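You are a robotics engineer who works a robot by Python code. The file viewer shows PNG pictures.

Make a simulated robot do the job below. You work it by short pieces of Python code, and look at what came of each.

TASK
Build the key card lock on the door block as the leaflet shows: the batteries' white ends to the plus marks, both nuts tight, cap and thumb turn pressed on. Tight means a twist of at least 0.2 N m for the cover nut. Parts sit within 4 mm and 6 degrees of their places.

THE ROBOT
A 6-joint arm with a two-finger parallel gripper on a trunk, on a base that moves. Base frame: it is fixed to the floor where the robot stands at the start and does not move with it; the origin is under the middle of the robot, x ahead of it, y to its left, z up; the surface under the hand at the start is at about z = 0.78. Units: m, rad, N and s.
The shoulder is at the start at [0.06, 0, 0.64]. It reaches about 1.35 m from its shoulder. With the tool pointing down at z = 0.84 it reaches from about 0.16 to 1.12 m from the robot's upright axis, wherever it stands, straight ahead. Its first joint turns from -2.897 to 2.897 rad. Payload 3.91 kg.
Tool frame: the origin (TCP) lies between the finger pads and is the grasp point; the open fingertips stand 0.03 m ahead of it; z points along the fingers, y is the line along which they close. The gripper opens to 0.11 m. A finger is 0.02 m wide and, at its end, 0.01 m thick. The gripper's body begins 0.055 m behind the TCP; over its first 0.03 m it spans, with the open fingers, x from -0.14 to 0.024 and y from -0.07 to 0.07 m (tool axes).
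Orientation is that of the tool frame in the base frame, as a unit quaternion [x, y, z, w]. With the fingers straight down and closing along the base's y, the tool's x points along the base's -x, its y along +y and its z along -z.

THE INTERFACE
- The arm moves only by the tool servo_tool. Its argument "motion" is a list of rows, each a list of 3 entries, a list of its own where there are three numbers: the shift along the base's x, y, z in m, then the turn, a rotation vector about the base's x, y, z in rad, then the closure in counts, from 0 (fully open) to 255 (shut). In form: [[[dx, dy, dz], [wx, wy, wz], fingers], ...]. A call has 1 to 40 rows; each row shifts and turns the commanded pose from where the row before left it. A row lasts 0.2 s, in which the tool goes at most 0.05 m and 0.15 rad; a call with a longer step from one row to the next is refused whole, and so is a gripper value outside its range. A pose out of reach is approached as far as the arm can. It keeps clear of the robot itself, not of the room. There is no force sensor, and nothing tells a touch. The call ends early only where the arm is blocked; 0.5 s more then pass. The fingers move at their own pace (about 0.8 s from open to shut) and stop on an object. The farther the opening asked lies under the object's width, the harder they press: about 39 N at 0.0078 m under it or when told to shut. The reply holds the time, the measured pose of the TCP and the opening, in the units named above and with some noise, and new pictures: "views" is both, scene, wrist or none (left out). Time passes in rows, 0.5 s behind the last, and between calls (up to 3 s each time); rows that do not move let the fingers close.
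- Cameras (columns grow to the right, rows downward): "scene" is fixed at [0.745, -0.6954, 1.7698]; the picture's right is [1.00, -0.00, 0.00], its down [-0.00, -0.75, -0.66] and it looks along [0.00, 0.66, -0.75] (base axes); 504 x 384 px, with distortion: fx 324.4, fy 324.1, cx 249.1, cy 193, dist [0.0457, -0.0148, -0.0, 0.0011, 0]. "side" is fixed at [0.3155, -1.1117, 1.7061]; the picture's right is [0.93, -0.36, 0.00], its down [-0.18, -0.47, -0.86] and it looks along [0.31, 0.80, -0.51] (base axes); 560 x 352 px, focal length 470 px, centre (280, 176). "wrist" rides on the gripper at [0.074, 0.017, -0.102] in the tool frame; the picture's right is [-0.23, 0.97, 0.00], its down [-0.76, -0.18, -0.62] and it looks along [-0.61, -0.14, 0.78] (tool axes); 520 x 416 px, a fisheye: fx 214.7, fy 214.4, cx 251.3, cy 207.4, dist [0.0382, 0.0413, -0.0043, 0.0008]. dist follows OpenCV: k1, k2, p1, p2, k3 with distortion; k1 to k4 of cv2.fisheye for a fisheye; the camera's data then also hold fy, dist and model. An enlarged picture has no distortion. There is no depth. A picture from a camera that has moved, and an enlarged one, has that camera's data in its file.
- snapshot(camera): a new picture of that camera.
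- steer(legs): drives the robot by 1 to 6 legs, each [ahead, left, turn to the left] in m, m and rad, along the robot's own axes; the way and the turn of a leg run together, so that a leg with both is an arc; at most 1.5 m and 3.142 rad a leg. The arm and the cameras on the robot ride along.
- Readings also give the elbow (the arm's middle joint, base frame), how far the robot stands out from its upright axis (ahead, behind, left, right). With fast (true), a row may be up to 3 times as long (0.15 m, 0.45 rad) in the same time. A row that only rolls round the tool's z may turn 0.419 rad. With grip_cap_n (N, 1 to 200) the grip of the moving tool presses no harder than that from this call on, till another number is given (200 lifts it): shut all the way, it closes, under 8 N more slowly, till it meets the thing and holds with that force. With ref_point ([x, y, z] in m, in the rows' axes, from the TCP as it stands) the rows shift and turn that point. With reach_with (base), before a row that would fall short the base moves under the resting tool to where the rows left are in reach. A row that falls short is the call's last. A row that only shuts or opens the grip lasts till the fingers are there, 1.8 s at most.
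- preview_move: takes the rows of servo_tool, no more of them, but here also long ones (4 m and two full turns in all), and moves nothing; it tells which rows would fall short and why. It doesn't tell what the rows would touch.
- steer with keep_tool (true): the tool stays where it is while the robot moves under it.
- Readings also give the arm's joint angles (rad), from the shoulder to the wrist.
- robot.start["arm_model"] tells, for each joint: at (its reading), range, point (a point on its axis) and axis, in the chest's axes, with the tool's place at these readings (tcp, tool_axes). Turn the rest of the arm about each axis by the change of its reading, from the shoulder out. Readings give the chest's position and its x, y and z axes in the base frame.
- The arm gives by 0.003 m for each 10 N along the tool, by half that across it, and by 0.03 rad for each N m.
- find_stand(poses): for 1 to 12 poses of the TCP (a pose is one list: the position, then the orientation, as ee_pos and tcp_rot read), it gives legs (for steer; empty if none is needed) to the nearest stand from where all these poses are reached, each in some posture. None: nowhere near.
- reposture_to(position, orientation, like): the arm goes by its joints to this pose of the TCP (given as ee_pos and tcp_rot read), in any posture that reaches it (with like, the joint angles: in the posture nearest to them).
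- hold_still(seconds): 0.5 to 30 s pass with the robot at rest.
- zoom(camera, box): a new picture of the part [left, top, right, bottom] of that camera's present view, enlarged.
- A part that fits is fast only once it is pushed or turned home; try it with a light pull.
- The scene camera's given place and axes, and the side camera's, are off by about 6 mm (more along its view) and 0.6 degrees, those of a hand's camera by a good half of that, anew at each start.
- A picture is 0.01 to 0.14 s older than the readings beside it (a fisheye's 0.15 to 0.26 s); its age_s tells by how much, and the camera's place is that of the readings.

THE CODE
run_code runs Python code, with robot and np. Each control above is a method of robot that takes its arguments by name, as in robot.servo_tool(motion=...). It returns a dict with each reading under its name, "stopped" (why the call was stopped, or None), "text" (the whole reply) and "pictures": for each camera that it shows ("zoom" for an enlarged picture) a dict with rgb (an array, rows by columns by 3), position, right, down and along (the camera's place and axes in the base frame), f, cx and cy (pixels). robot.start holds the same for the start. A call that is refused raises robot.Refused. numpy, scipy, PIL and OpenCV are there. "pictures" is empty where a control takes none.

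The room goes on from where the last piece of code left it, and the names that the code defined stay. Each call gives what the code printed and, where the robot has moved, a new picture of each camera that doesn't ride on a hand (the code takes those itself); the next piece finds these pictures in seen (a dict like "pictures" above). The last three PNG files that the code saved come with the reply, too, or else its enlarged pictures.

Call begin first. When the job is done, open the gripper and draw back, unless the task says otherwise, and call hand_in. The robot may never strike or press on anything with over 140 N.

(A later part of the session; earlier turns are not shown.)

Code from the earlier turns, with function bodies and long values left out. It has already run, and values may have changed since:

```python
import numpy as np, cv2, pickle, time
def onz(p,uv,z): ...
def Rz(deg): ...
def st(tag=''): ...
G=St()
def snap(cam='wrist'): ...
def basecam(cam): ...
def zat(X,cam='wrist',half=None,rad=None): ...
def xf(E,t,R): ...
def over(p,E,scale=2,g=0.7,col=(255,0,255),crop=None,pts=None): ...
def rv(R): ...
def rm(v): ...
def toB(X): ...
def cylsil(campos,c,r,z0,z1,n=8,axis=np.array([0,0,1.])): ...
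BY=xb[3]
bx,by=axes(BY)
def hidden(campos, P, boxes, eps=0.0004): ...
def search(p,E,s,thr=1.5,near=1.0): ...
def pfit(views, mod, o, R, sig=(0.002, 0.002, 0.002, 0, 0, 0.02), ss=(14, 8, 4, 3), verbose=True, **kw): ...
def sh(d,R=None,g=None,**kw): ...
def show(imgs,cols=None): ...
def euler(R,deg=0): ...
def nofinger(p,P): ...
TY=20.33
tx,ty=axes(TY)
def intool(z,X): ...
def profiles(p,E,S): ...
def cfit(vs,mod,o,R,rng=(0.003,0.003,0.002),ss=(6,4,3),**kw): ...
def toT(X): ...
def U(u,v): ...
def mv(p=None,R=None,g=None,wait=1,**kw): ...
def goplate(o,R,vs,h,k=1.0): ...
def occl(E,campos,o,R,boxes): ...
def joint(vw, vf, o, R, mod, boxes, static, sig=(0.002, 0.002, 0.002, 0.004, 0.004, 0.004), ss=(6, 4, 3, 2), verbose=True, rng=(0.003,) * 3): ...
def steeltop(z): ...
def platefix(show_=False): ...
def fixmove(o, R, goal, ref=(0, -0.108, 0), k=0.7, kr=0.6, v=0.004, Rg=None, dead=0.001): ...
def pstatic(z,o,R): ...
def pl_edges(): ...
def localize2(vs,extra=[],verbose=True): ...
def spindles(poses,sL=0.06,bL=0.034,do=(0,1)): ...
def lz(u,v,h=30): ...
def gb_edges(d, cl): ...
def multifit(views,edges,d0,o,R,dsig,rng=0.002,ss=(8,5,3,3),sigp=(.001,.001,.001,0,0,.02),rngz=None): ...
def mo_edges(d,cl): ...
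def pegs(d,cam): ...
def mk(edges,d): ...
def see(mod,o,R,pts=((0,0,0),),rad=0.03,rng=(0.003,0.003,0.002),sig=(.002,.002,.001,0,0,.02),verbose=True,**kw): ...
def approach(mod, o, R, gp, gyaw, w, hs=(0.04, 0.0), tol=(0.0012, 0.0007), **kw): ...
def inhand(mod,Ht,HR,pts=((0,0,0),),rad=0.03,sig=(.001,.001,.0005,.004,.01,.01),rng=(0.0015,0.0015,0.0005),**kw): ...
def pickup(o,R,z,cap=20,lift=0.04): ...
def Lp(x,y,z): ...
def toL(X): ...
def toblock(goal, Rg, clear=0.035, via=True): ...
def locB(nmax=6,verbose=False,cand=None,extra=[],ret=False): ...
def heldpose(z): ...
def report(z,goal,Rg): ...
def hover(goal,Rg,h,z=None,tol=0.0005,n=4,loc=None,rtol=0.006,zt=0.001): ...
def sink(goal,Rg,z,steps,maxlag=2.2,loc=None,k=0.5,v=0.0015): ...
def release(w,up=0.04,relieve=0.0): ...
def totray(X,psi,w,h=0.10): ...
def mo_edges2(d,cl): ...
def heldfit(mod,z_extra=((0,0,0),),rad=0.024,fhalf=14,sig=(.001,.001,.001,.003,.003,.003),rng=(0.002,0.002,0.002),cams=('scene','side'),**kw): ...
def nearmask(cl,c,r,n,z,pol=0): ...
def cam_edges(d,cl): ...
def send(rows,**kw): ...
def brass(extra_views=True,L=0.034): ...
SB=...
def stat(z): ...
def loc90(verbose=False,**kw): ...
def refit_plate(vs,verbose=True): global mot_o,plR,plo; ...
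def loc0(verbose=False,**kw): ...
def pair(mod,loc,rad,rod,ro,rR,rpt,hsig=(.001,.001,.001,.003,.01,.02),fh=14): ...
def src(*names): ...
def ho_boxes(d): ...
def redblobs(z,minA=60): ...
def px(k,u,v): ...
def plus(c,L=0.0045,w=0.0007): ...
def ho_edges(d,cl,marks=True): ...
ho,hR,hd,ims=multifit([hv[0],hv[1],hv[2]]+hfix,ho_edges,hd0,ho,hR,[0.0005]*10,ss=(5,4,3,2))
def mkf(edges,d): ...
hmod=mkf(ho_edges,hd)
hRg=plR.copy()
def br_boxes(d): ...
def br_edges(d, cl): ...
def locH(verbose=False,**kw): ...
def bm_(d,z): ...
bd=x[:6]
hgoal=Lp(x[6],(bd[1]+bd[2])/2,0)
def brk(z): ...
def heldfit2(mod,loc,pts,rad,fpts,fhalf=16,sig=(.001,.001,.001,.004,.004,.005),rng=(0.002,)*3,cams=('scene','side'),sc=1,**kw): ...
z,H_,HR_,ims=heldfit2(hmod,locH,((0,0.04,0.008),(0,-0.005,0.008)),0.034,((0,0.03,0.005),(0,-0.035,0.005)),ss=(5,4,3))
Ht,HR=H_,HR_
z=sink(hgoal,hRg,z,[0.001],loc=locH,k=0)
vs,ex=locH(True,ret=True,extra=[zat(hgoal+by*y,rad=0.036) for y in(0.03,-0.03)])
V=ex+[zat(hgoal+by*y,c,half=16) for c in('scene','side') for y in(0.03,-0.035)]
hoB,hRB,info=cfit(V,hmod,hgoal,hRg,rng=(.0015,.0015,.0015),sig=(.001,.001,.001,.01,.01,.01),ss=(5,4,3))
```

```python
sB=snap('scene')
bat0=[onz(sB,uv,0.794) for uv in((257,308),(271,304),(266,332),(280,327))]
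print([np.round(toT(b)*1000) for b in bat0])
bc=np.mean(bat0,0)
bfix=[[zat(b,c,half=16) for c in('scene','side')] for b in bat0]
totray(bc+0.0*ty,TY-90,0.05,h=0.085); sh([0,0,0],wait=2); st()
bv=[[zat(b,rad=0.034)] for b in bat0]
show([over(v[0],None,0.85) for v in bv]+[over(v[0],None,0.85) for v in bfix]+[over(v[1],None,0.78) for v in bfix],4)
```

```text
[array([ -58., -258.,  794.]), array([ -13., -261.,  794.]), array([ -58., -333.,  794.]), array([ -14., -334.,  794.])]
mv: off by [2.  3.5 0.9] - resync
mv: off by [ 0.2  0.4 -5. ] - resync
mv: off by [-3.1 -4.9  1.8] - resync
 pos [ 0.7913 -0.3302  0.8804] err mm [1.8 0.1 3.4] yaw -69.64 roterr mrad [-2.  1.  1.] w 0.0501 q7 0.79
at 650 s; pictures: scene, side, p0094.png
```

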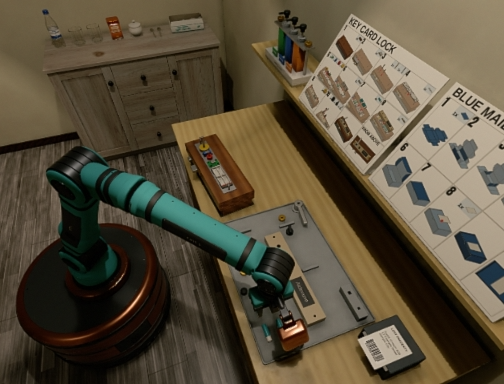

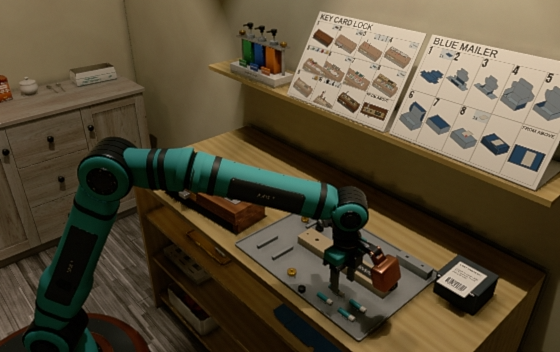

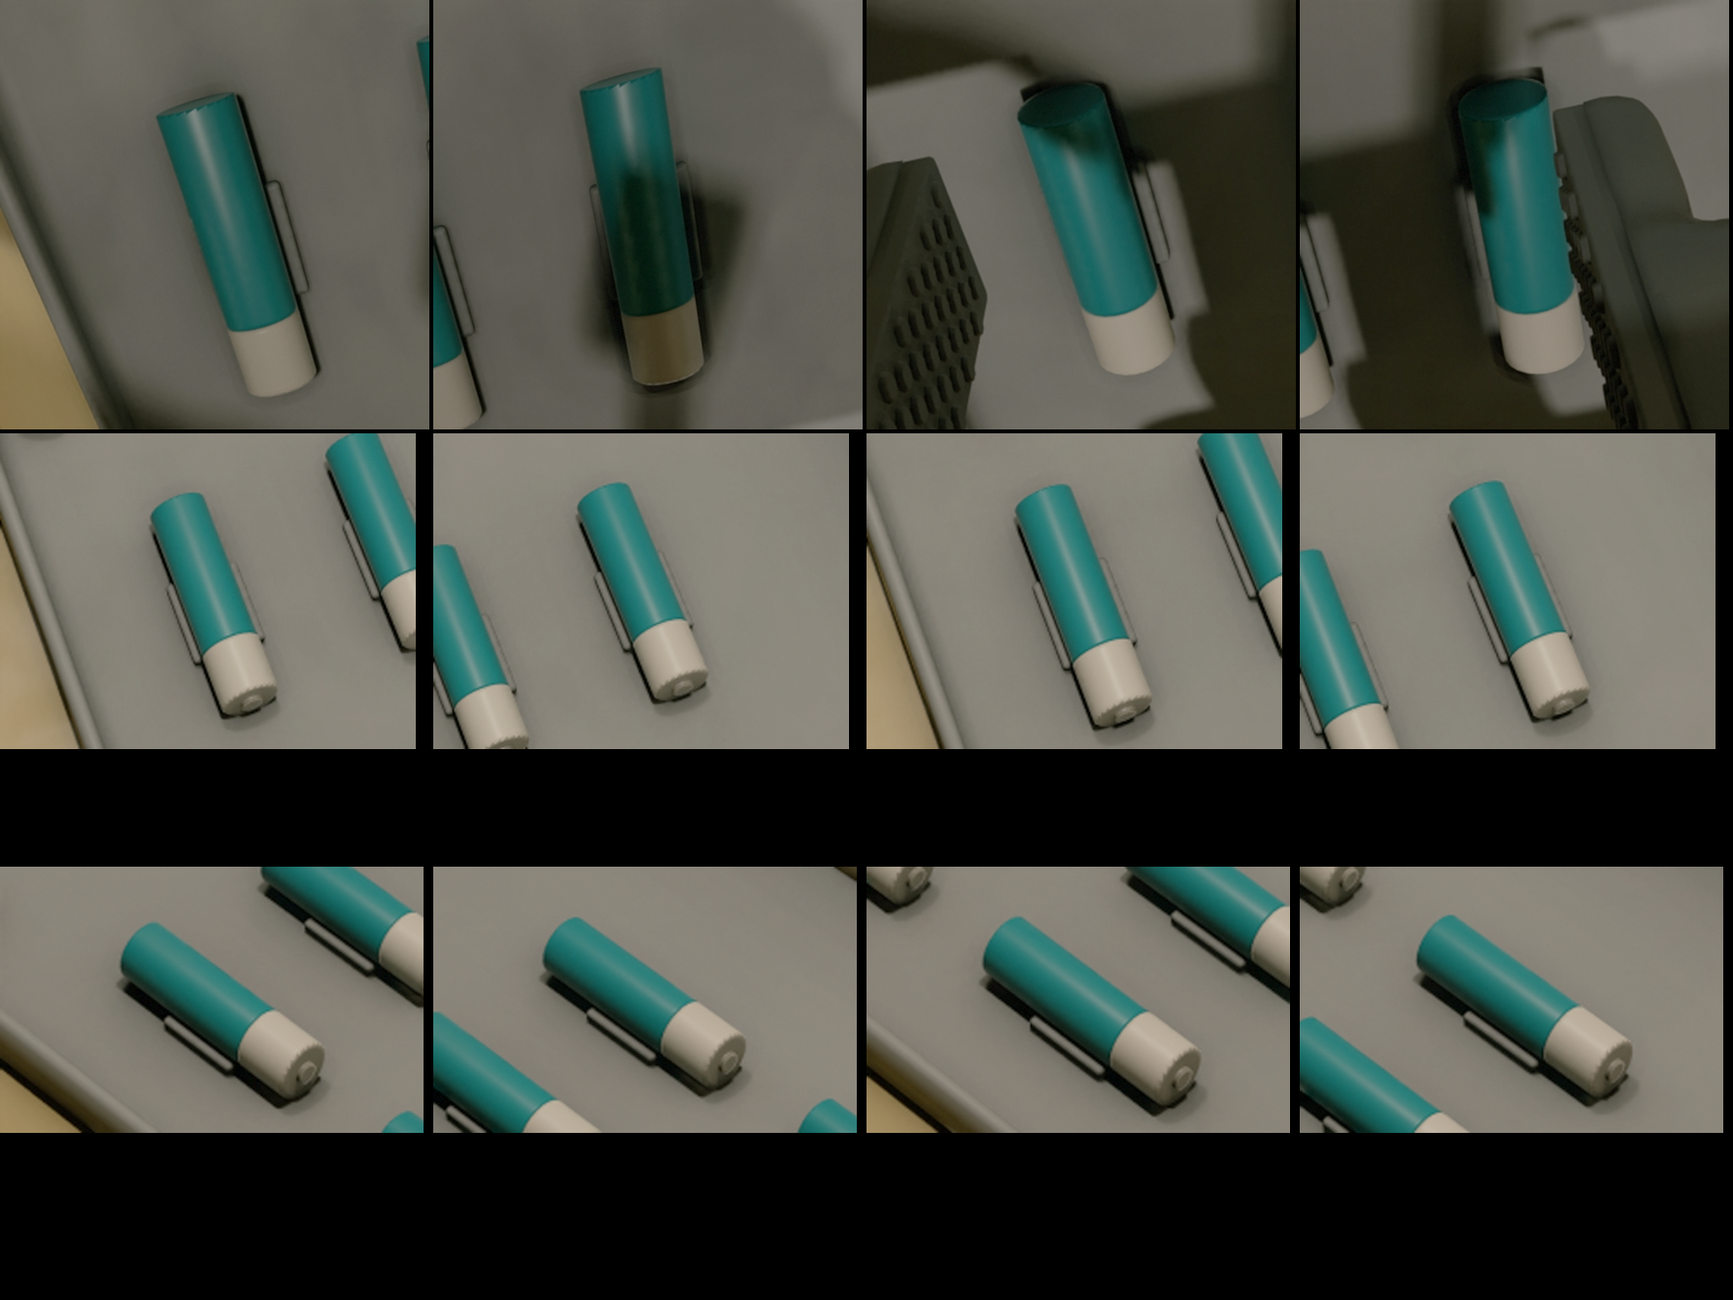

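```python
def arcy(y,r,a0,a1,n):
    a=np.radians(np.linspace(a0,a1,n)); return np.c_[r*np.sin(a),y+0*a,r*np.cos(a),np.cos(a),0*a,-np.sin(a),0*a]
def ba_edges(d,cl):
    r,L,yb,rn,ln=d[:5]; az=np.degrees(np.arctan2(cl[0],cl[2])); ey=np.array([0,1.,0])
    E=[cylsil(cl,[0,0,0],r,-L,L,18,axis=ey),arcy(yb,r,az-70,az+70,14)]
    for s in(1,-1):
        face=(s*cl[1]-0.025)/np.hypot(cl[0],cl[2])
        if face>0.15:
            E.append(arcy(s*L,r,az+100,az+260,14)); E.append(arcy(s*L,r,az-70,az+70,12))
            if s<0: E.append(arcy(-L-ln,rn,0,330,12))
        else: E.append(arcy(s*L,r,az-78,az+78,14))
    return np.vstack(E)
bad=np.array([0.007,0.025,-0.013,0.0026,0.001])
bats=[];ims=[]
for b,v,f in zip(bat0,bv,bfix):
    V=v+f; o=b.copy(); o[2]=0.793; R=Rz(TY); m_=mkf(ba_edges,bad)
    o,R,_=cfit(f,m_,o,R,rng=(0.005,0.005,0.002),sig=(.002,.002,.002,0,0,.03),ss=(8,5,3))
    o,R,d,im=multifit(V,ba_edges,bad,o,R,[.0004,.0008,.001,.0005,.0005],ss=(6,4,3,2)); bats.append((o,R,d)); ims+=im
show(ims,3)
```

```text
fit 101/156/204 med 0.58  shift mm [ 0.29 -0.58 -0.09] rot deg [ 0.    0.   -0.01] sd [0.04 0.07 0.09]
  t [ 0.25 -0.5  -0.25]
  t [-0.5  -0.5  -0.25]
fit inl 216/268/282 med 0.30 px
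[ 0.7569 -0.304   0.7925] [ 0.   0.  -0.1] [  6.93  24.28 -11.54   2.49   1.43] [0.02 0.04 0.05 0.09 0.09]
  fit 98/150/204 med 0.55  shift mm [-0.15  0.6  -0.09] rot deg [0.   0.   0.01] sd [0.05 0.08 0.1 ]
  t [ 0.25 -0.5  -0.25]
  t [-0.5  0.5  0.5]
fit inl 200/255/282 med 0.35 px
[ 0.7992 -0.2885  0.7923] [ 0.    0.   -0.06] [  6.94  24.56 -11.26   2.54   0.86] [0.02 0.04 0.06 0.09 0.09]
  fit 95/153/204 med 0.60  shift mm [ 0.24 -0.36  0.05] rot deg [ 0.    0.   -0.04] sd [0.04 0.06 0.09]
  t [ 0.25 -0.25 -0.25]
  t [-0.75 -0.    0.5 ]
fit inl 231/276/294 med 0.34 px
[ 0.7827 -0.3743  0.7926] [ 0.    0.   -0.12] [  6.93  24.28 -11.54   2.54   1.36] [0.02 0.04 0.05 0.1  0.08]
  fit 93/154/204 med 0.71  shift mm [ 0.15 -0.36  0.08] rot deg [0.   0.   0.03] sd [0.05 0.06 0.1 ]
  t [ 0.25 -0.25 -0.25]
  t [-1.    0.25  1.  ]
fit inl 222/263/294 med 0.30 px
[ 0.8248 -0.3587  0.7926] [ 0.    0.   -0.08] [  6.9   24.34 -11.55   2.59   1.31] [0.02 0.04 0.05 0.09 0.07]
at 650 s; pictures: p0095.png
```

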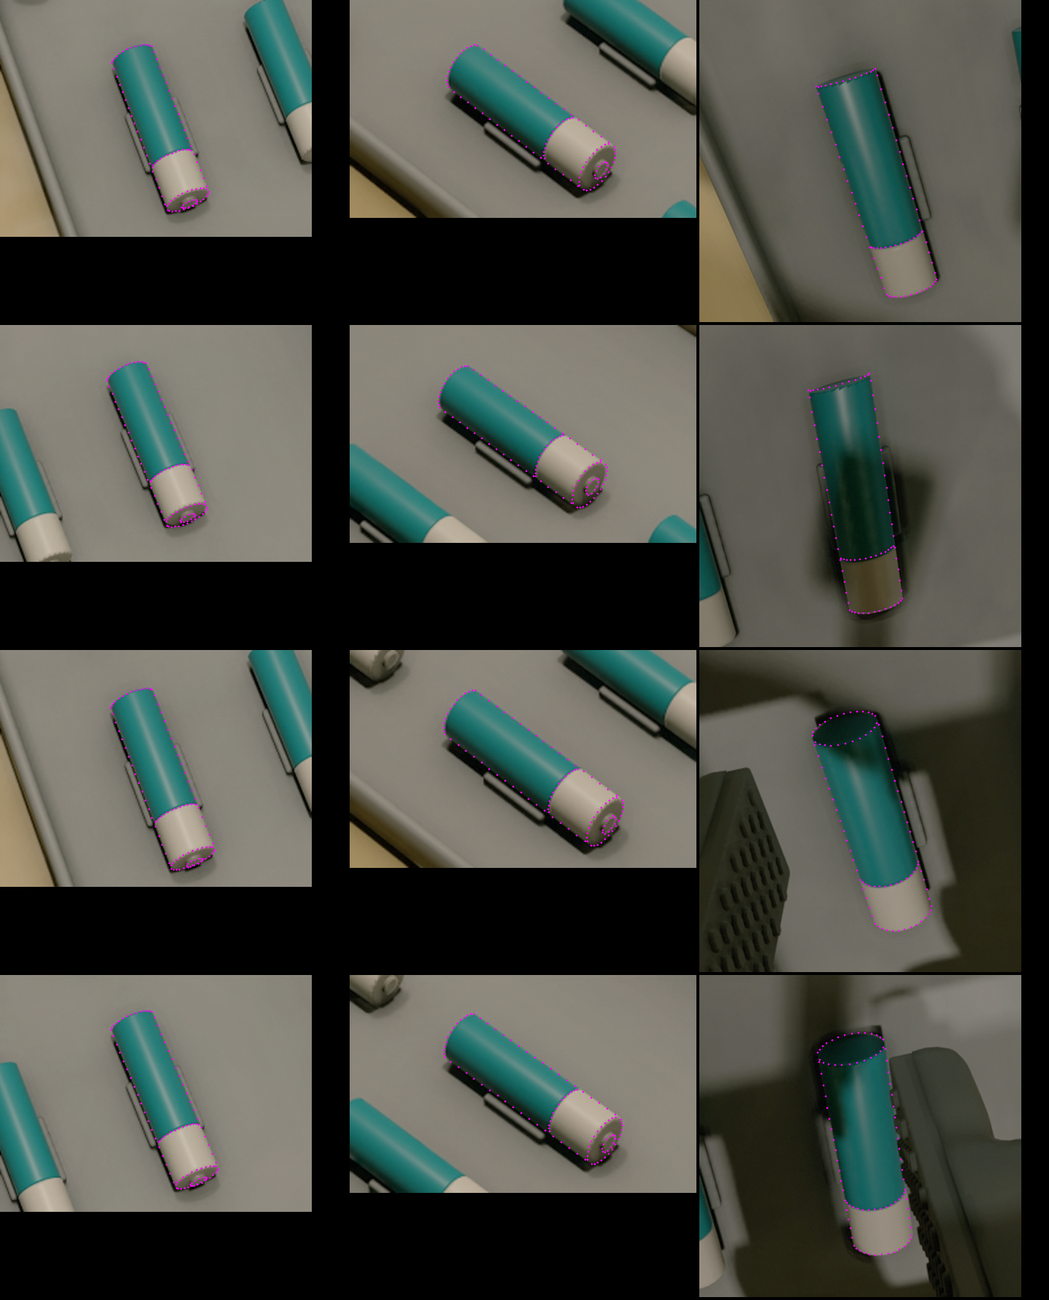

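```python
bad=np.array([0.00695,0.0243,-0.01154,0.0025,0.0014])
bamod=mkf(ba_edges,bad)
bk=dict(pts=((0,0,0),),rad=0.034,ss=(5,4,3))
def pickbat(i,first=False):
    global Ht,HR
    o,R,_=bats[i]; o=o.copy(); R=R.copy()
    if not first: totray(o,TY-90,0.024,h=0.07)
    o,R,vs,e=approach(bamod,o,R,(0,-0.0005,0.027),-90,0.024,hs=(0.03,0.012,0.0),tol=(0.002,0.0008),**bk); st()
    im=[over(vs[0],bamod(o,R,vs[0],o,R),1),over(zat(o,'side',half=16),None,1)]
    Ht,HR=pickup(o,R,vs[0],cap=15,lift=0.03); Ht[1]=0
    Ht,HR,ims=inhand(bamod,Ht,HR,rad=0.034,sig=(.001,.0003,.001,0,.02,.005),ss=(5,4,3))
    return im+ims+[over(zat(heldpose(basecam('wrist'))[0],'side',half=16),None,1)]
show(pickbat(1,True),2)
```

```text
fit 64/85/90 med 0.49  shift mm [-0.05  0.23  0.53] rot deg [ 0.    0.   -0.06] sd [0.03 0.12 0.23]
   grasp err (tool axes) [  2.12   3.32 -31.6 ] yaw 0.24
  fit 66/88/89 med 0.46  shift mm [ 0.01 -0.3  -0.22] rot deg [ 0.    0.   -0.13] sd [0.03 0.1  0.19]
   grasp err (tool axes) [ -0.13  -1.14 -13.05] yaw 0.26
  fit 62/87/90 med 0.48  shift mm [-0.01  0.38  0.6 ] rot deg [0.   0.   0.15] sd [0.03 0.1  0.18]
   grasp err (tool axes) [1.09 0.16 2.12] yaw -0.3
  fit 63/87/90 med 0.43  shift mm [0.04 0.09 0.13] rot deg [ 0.    0.   -0.08] sd [0.03 0.1  0.18]
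   grasp err (tool axes) [ 0.09 -0.52 -0.95] yaw -0.33
 pos [ 0.7984 -0.288   0.8201] err mm [0.1 3.8 3.3] yaw -70.21 roterr mrad [ 1.  0. -6.] w 0.0239 q7 0.85
gripped w 0.0131
lifted w 0.0131
  fit 40/53/53 med 0.34  shift mm [ 0.33  0.04 -0.37] rot deg [ 0.   -0.15  0.04] sd [0.17 0.06 0.31]
   in hand [-0.63  0.04 28.09] turned [-0.   -0.15  0.04]
at 662 s; pictures: scene, side, p0096.png
```

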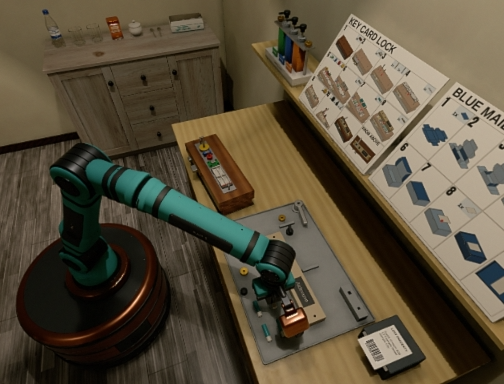

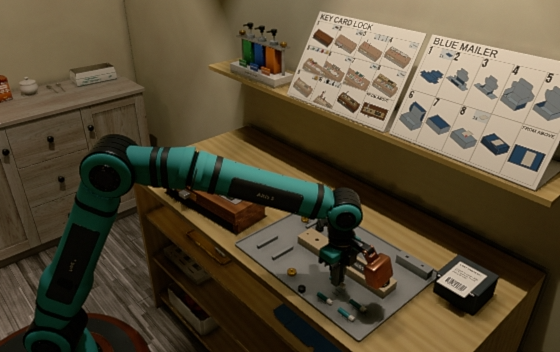

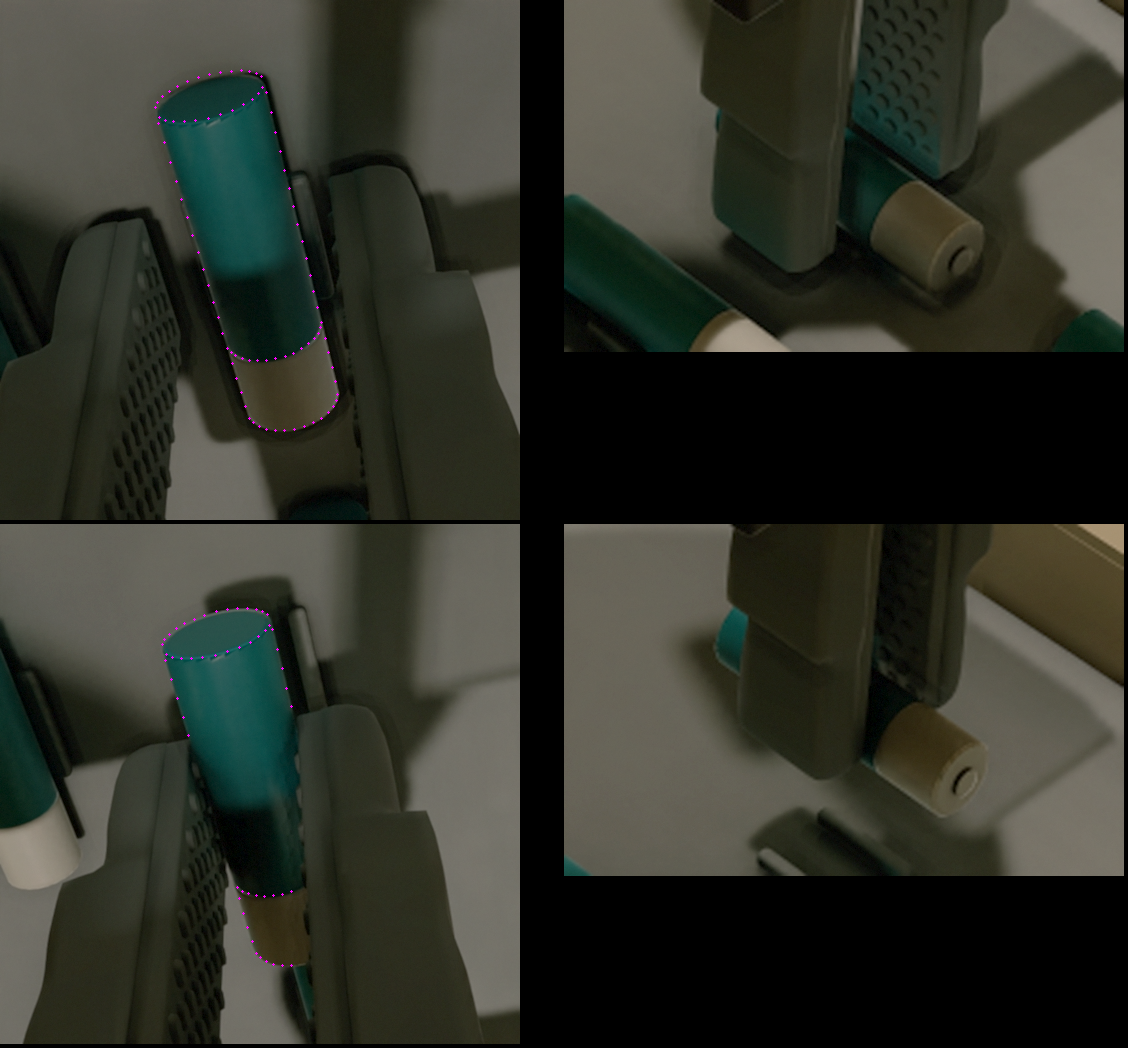

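```python
placed=[]
BBOX=[([-0.007,-0.026,-0.0045],[0.007,0.0245,0.0045]),([-0.0045,-0.026,-0.007],[0.0045,0.0245,0.007])]
def bay(sx,sy): return np.array([sx*0.009,sy*0.0268+0.0007,0.0096])
def hmod_occ(bo,bR):
    def f(o,R,z,o0,R0_):
        E=ho_edges(hd,(z['position']-o0)@R0_); W=xf(E,o0,R0_); k=nofinger(z,W[:,:3])
        for (po,pR) in [(o0+R0_@b,R0_) for b in placed]+([(bo,bR)] if bo is not None else []):
            k&=~hidden((z['position']-po)@pR,(W[:,:3]-po)@pR,BBOX,eps=-0.0008)
        k&=~hidden(toL(z['position']),toL(W[:,:3]),br_boxes(bd),eps=-0.0004)
        return xf(E[k],o,R)
    return f
def bmod_occ(o,R,z,o0,R0_):
    E=ba_edges(bad,(z['position']-o0)@R0_); W=xf(E,o0,R0_); k=nofinger(z,W[:,:3])
    k&=~hidden((z['position']-hoB)@hRB,(W[:,:3]-hoB)@hRB,ho_boxes(hd),eps=-0.0003)
    for b in placed:
        po=hoB+hRB@b; k&=~hidden((z['position']-po)@hRB,(W[:,:3]-po)@hRB,BBOX,eps=-0.0003)
    return xf(E[k],o,R)
CH2=[((0,-0.115,0.004),36),((-0.065,-0.09,-0.005),32),((0.085,-0.298,0),30),((0.085,-0.14,0),30),((-0.045,-0.2,0),36),((-0.06,-0.298,0),30),((0.085,-0.2,0),30)]
def locH2(verbose=False,**kw): return locB(cand=CH2,nmax=7,verbose=verbose,**kw)
def batlook(b,full=True,sh_=False):
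    global hoB,hRB,Ht,HR
    w0=basecam('wrist'); o,R=heldpose(w0)
    ex=[zat(o,rad=0.034),zat(hoB+by*0.032,rad=0.034),zat(hoB-by*0.03,rad=0.036)]
    vs,ex=locH2(False,ret=True,extra=ex); z=vs[0]; o,R=heldpose(z)
    F=[zat(o,c,half=15) for c in('scene','side')] if full else []
    hm=hmod_occ(o,R); hoB,hRB,i1=pfit(ex[1:]+F,hm,hoB,hRB,sig=(.0007,.0007,0,0,0,.005),ss=(7,4,3),verbose=False)
    if full:
        o,R,i2=cfit(ex[:1]+F,bmod_occ,o,R,rng=(0.001,0.0015,0.0015),sig=(.0005,.001,.001,.02,.0001,.005),ss=(5,4,3),verbose=False)
        Ht=intool(z,o); HR=z['tRe'].T@R
    e=(o-hoB)@hRB-b; ax=hRB.T@R[:,1]
    print('  bat-seat',np.round(e*1000,2),'pitch %.2f yaw %.2f'%(np.degrees(ax[2]),-np.degrees(ax[0])),'Ht',np.round(Ht*1000,2),'holder',np.round(toB(hoB)*1000,2)[:2],euler(hRB,BY)[2],'lag %.1f'%((z['tp']-G.cp)[2]*1000),'inl',i1['inl'],i2['inl'] if full else '')
    if sh_: show([over(v,np.vstack([bmod_occ(o,R,v,o,R),hm(hoB,hRB,v,hoB,hRB)]),1.1) for v in ex+F],3)
    return z,e,ax
def batmove(z,e,ax,tgt,k=0.7,kz=1.0,v=0.004,rot=True):
    d=hRB@((np.array(tgt)-e)*[k,k,kz]); er=np.array([-ax[2],0,ax[0]]); er=np.where(np.abs(er)<0.006,0,er)*0.7*rot; dR=rm(hRB@er); o,_=heldpose(z)
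    sh(d+dR@(z['tp']-o)-(z['tp']-o),dR,v=v,wait=2)
G.heldbox=BBOX
b=bay(1,1); toblock(hoB+hRB@b,hRB,clear=0.03)
z,e,ax=batlook(b,sh_=True)
```

```text
mv: off by [ 1.2 -2.9 -2.8] - resync
Traceback (most recent call last):
  File "code133", line 39, in <module>
    z,e,ax=batlook(b,sh_=True)
           ~~~~~~~^^^^^^^^^^^^
  File "code133", line 28, in batlook
    o,R,i2=cfit(ex[:1]+F,bmod_occ,o,R,rng=(0.001,0.0015,0.0015),sig=(.0005,.001,.001,.02,.0001,.005),ss=(5,4,3),verbose=False)
           ~~~~^^^^^^^^^^^^^^^^^^^^^^^^^^^^^^^^^^^^^^^^^^^^^^^^^^^^^^^^^^^^^^^^^^^^^^^^^^^^^^^^^^^^^^^^^^^^^^^^^^^^^^^^^^^^^^^
cv2.error: OpenCV(4.12.0) /io/opencv/modules/imgproc/src/imgwarp.cpp:1703: error: (-215:Assertion failed) !_map1.empty() in function 'remap'
at 674 s; pictures: scene, side, 1781_zoom.png, 1782_zoom.png, 1783_zoom.png
```

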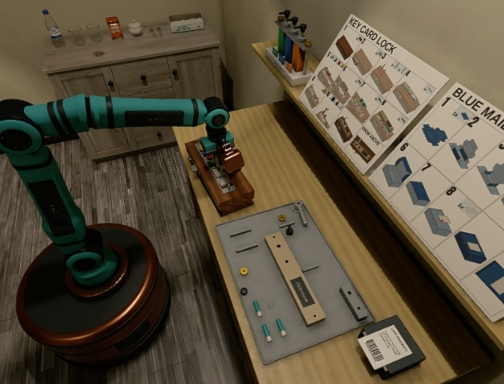

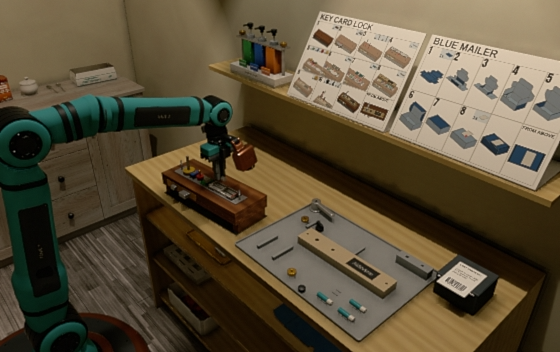

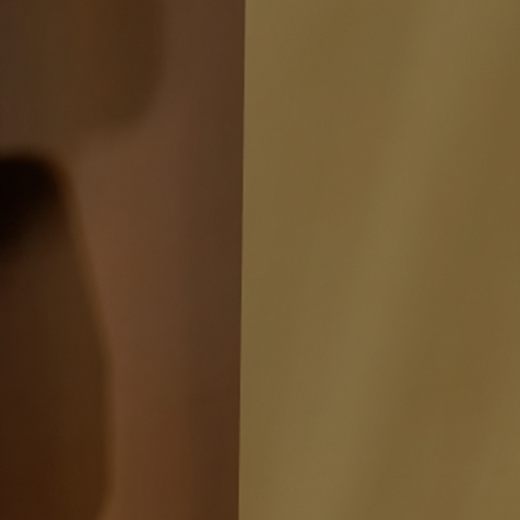

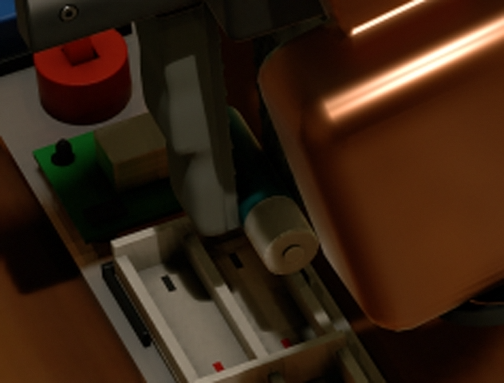

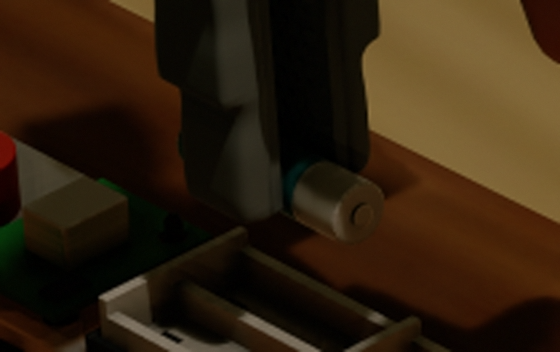

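```python
_search0=search
def search(p,E,s,thr=1.5,near=1.0):
    if len(E)==0: return np.zeros((0,2)),np.zeros((0,2)),np.zeros(0,bool)
    return _search0(p,E,s,thr,near)
_prof0=profiles
def profiles(p,E,S): return None if len(E)==0 else _prof0(p,E,S)
def fingerboxes(w): return [([-0.0115,w/2-0.001,-0.06],[0.0115,w/2+0.012,0.0315]),([-0.0115,-w/2-0.012,-0.06],[0.0115,-w/2+0.001,0.0315]),([-0.0125,w/2,-0.06],[0.0125,w/2+0.018,0.003]),([-0.0125,-w/2-0.018,-0.06],[0.0125,-w/2,0.003]),([-0.04,-0.075,-0.2],[0.026,0.075,-0.052]),([-0.14,-0.034,-0.15],[-0.075,0.034,-0.06])]
z,e,ax=batlook(b,sh_=True)
```

```text
bat-seat [ 0.87  1.38 30.88] pitch -0.54 yaw -0.19 Ht [-0.4   0.11 27.6 ] holder [  -0.85 -185.22] -0.24 lag 2.4 inl 212 95
at 674 s; pictures: p0097.png
```

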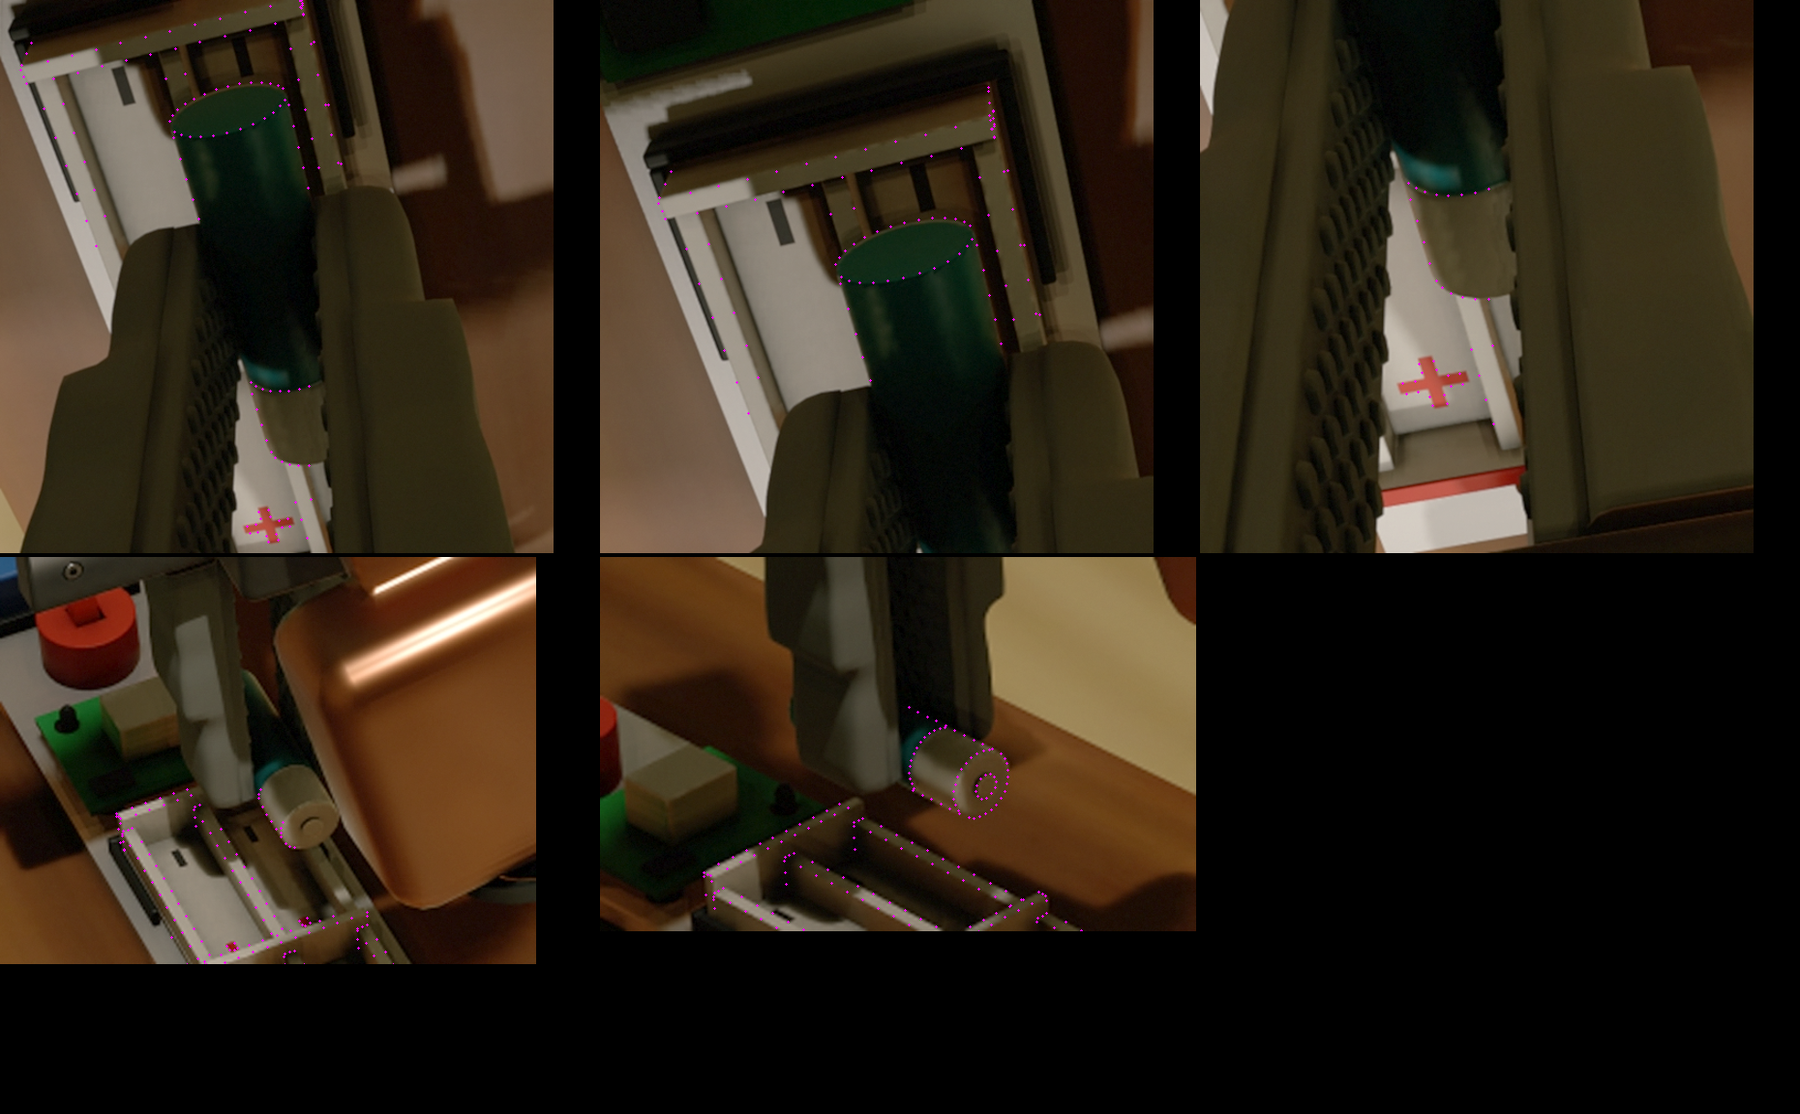

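```python
def batgo(b,st_,tgt,tol,n=4,v=0.004,full=False,k0=0.8):
    z,e,ax=st_; tgt=np.array(tgt)*1e-3; tol=np.array(tol)*1e-3
    for i in range(n):
        if (np.abs(e-tgt)<tol).all(): break
        batmove(z,e,ax,tgt,k=k0 if i==0 else 0.6,kz=1 if i==0 else 0.6,v=v); z,e,ax=batlook(b,full)
        if (z['tp']-G.cp)[2]>0.0056: print('  lag high'); break
    return z,e,ax
S=batgo(b,(z,e,ax),(0,-0.6,13.5),(0.7,0.7,1.5),v=0.006)
S=batlook(b)
S=batgo(b,S,(0,-0.5,8.5),(0.8,0.9,1.2),v=0.002)
S=batgo(b,S,(0,0,8.0),(0.7,0.45,1.4),v=0.002)
S=batlook(b,sh_=True)
```

```text
bat-seat [ 0.08  0.42 14.58] pitch -0.29 yaw -0.13 Ht [-0.4   0.11 27.6 ] holder [  -0.82 -184.79] -0.21 lag 3.5 inl 44 
  bat-seat [ 0.65  0.39 14.35] pitch -0.16 yaw -0.08 Ht [-0.4   0.11 27.6 ] holder [  -0.85 -184.91] -0.28 lag 3.9 inl 48 
  bat-seat [-0.34 -0.8  13.72] pitch -0.14 yaw -0.08 Ht [-0.4   0.11 27.6 ] holder [  -0.84 -185.43] -0.27 lag 3.8 inl 49 
  bat-seat [-0.47 -0.77 13.09] pitch -0.21 yaw -0.24 Ht [-0.65 -0.06 28.21] holder [  -0.86 -185.23] -0.22 lag 3.8 inl 242 94
  bat-seat [0.17 0.52 8.81] pitch -0.40 yaw -0.13 Ht [-0.65 -0.06 28.21] holder [  -0.83 -184.8 ] -0.3 lag 4.1 inl 33 
  bat-seat [-0.53 -0.42  7.94] pitch 0.05 yaw -0.18 Ht [-0.65 -0.06 28.21] holder [  -0.92 -184.23] -0.24 lag 3.4 inl 37 
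  bat-seat [-0.53 -0.34  7.64] pitch -0.29 yaw -0.14 Ht [-0.9  -0.06 28.51] holder [  -0.92 -185.05] -0.24 lag 3.4 inl 241 83
at 682 s; pictures: scene, side, p0098.png
```

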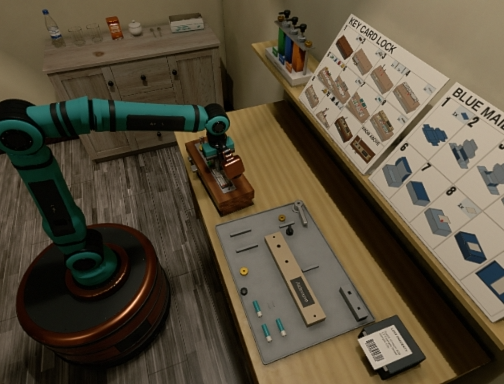

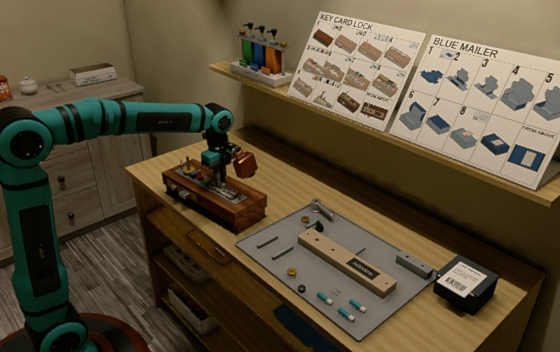

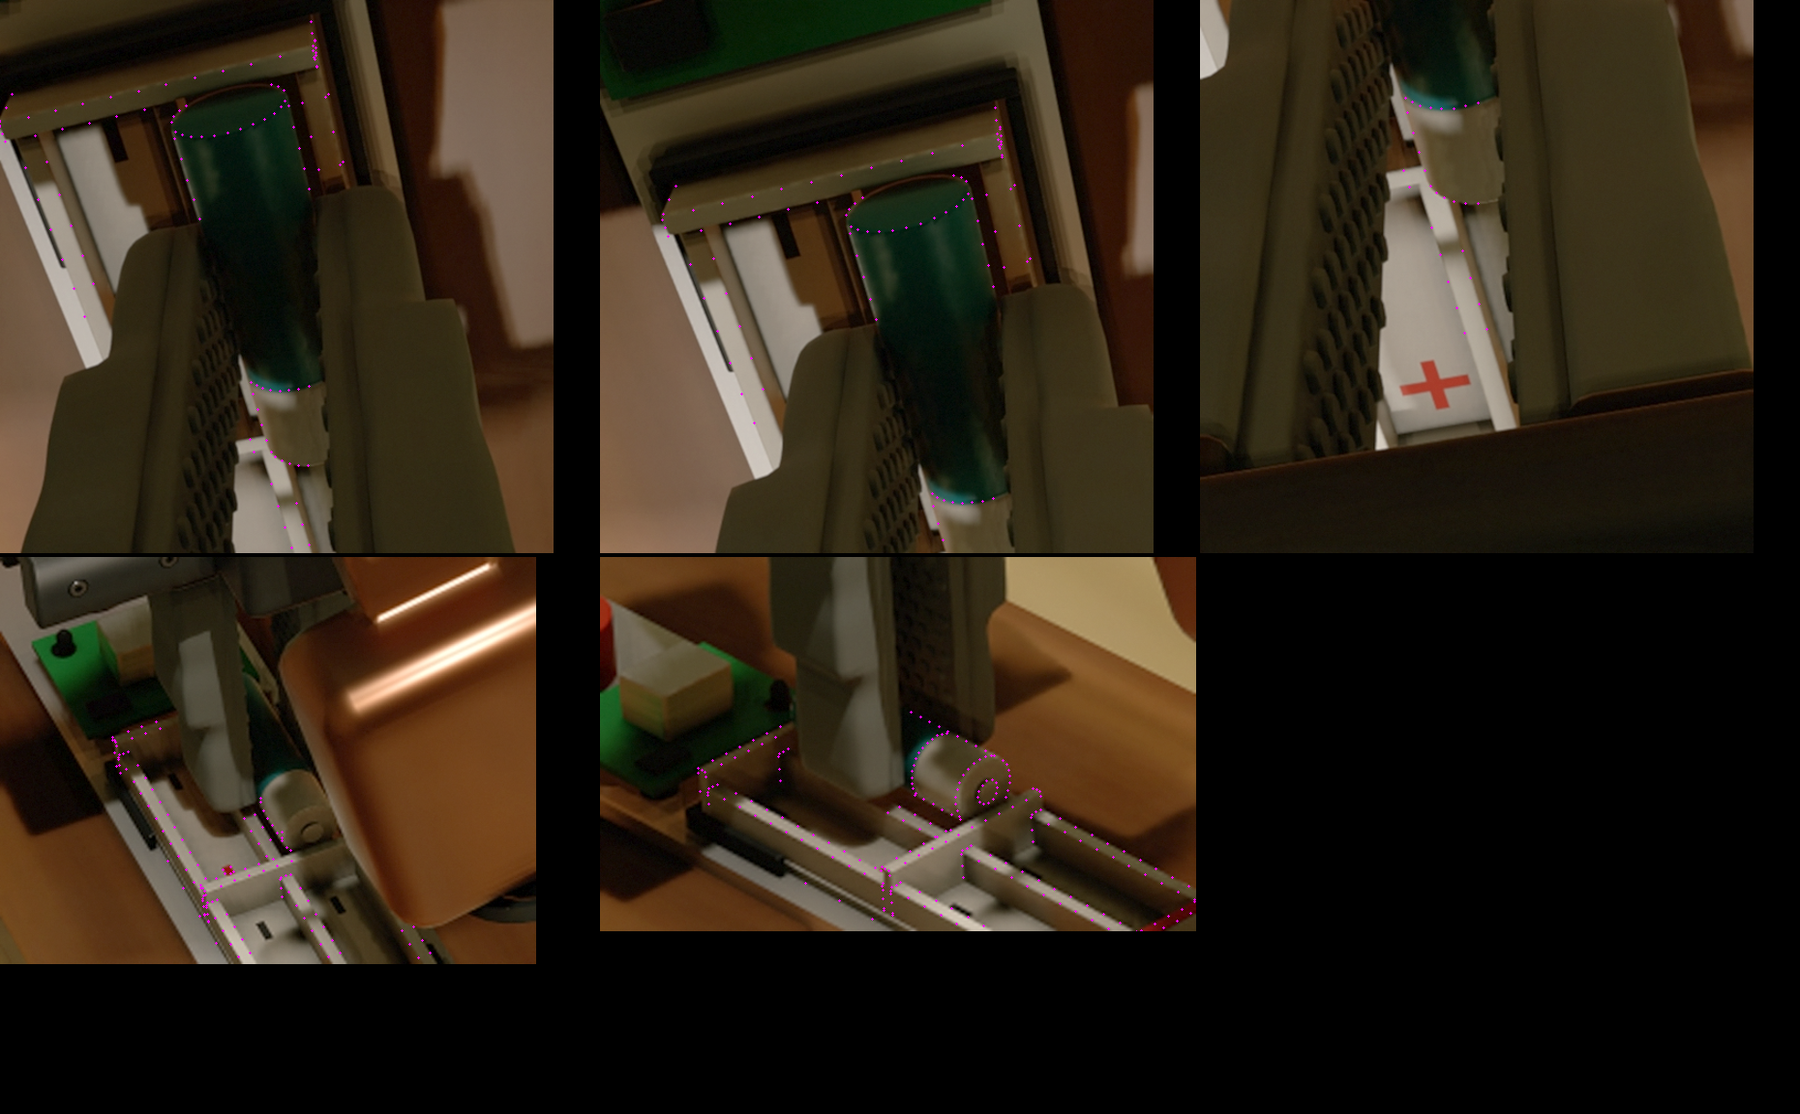

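```python
batmove(*S,(0,0.0003,0.0055),k=0.7,v=0.0015); S=batlook(b)
batmove(*S,(0,0.0001,0.003),k=0.6,v=0.0015); S=batlook(b,sh_=True)
```

```text
bat-seat [-0.   -0.06  5.53] pitch -0.07 yaw -0.19 Ht [-0.68 -0.16 28.1 ] holder [  -0.82 -185.33] -0.32 lag 3.0 inl 250 70
  bat-seat [0.09 0.26 4.37] pitch 0.13 yaw -0.20 Ht [-0.82 -0.09 28.47] holder [  -0.78 -185.06] -0.3 lag 4.7 inl 237 67
at 685 s; pictures: scene, side, p0099.png
```

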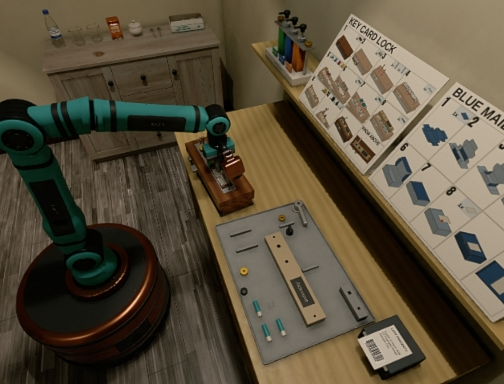

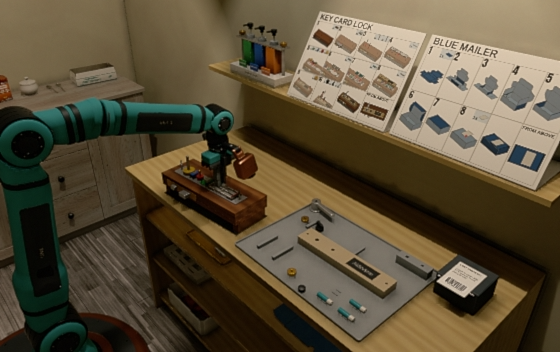

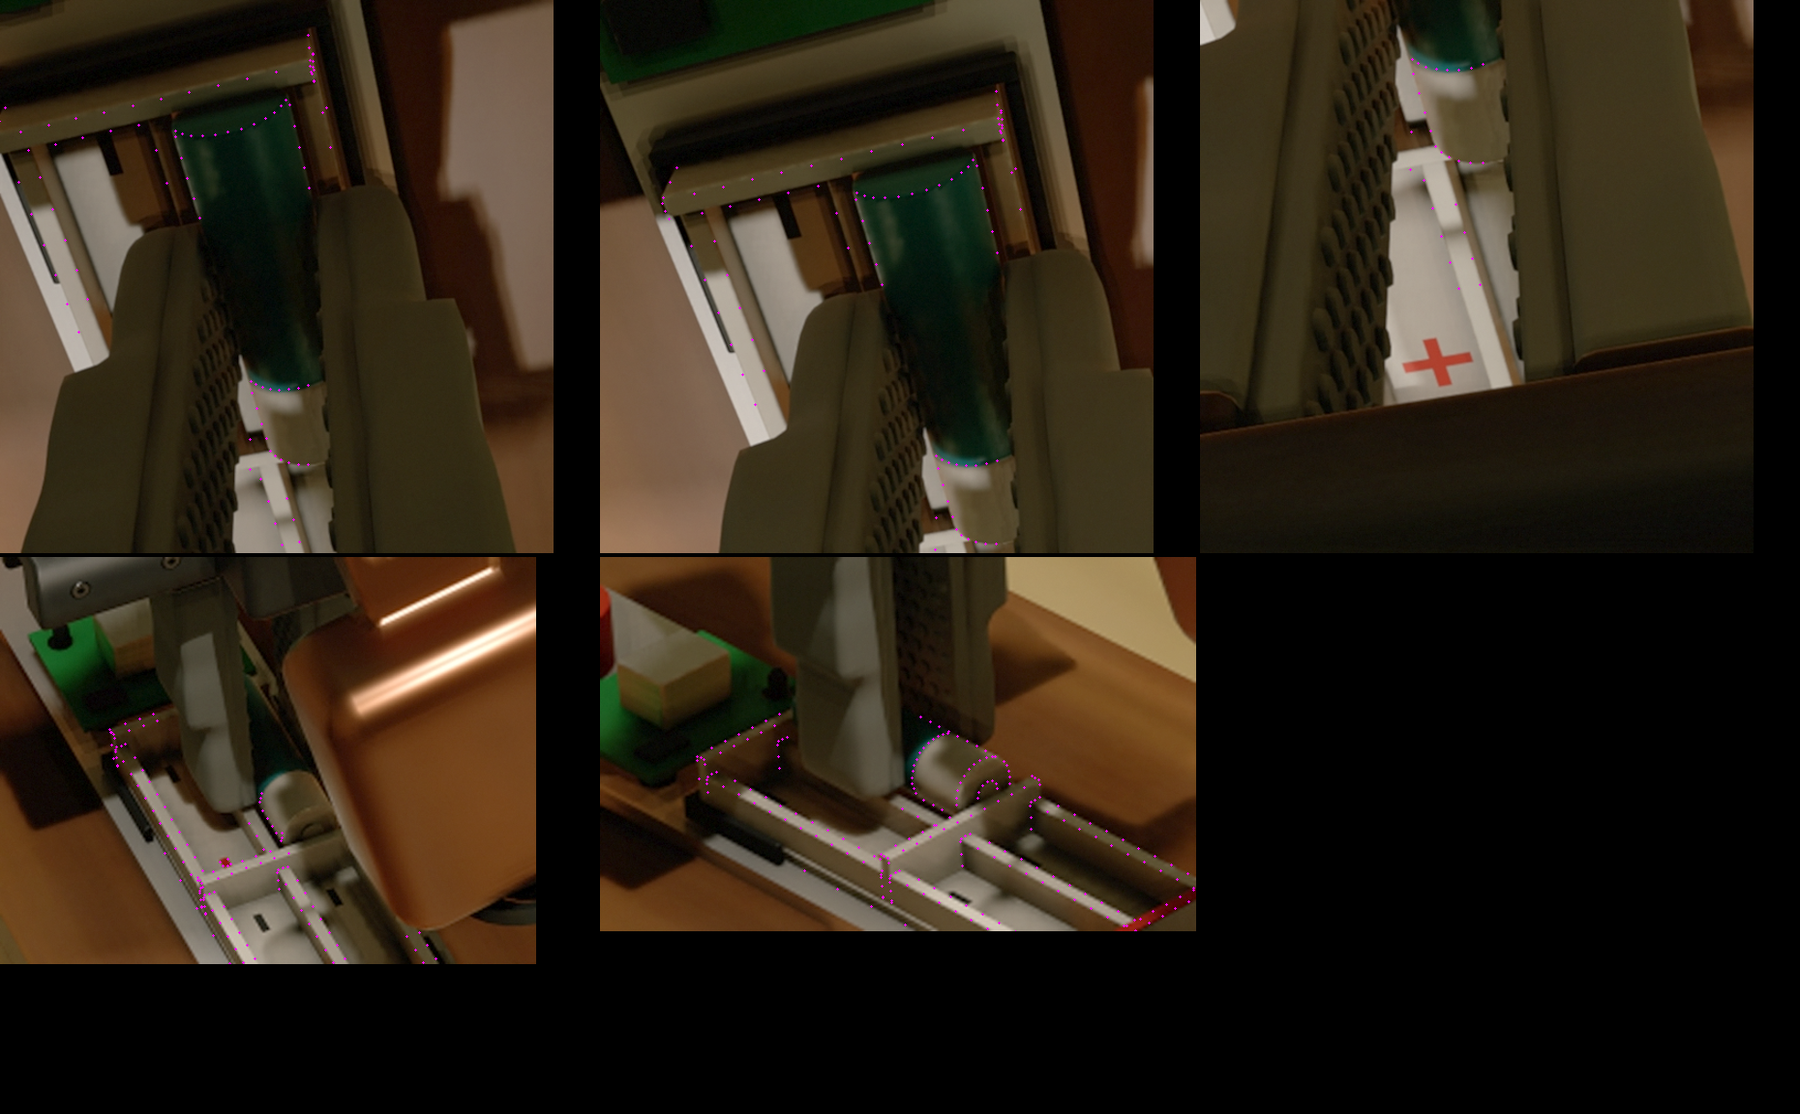

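```python
def batcheck(b):
    global hoB,hRB
    G.heldbox=None; o=hoB+hRB@b
    ex=[zat(o,rad=0.034),zat(hoB+by*0.032,rad=0.034),zat(hoB-by*0.03,rad=0.036)]
    vs,ex=locH2(False,ret=True,extra=ex); F=[zat(o,c,half=15) for c in('scene','side')]
    hm=hmod_occ(o,hRB); hoB,hRB,i1=pfit(ex[1:]+F,hm,hoB,hRB,sig=(.0007,.0007,0,0,0,.005),ss=(7,4,3),verbose=False)
    o,R,i2=cfit(ex[:1]+F,bmod_occ,hoB+hRB@b,hRB,rng=(0.001,0.0015,0.0025),sig=(.0005,.001,.001,.03,.0001,.01),ss=(5,4,3),verbose=False)
    e=(o-hoB)@hRB-b; ax=hRB.T@R[:,1]
    print('  placed: bat-seat',np.round(e*1000,2),'pitch %.2f yaw %.2f'%(np.degrees(ax[2]),-np.degrees(ax[0])),'holder',np.round(toB(hoB)*1000,2)[:2],euler(hRB,BY)[2],i2['inl'])
    return [over(v,bmod_occ(o,R,v,o,R),1.1) for v in ex[:1]+F]
release(0.018,up=0.05); show(batcheck(b),3); placed.append(b)
```

```text
placed: bat-seat [-0.15  2.03  2.57] pitch 1.18 yaw -0.39 holder [  -1.19 -185.18] 0.02 70
at 689 s; pictures: scene, side, p0100.png
```

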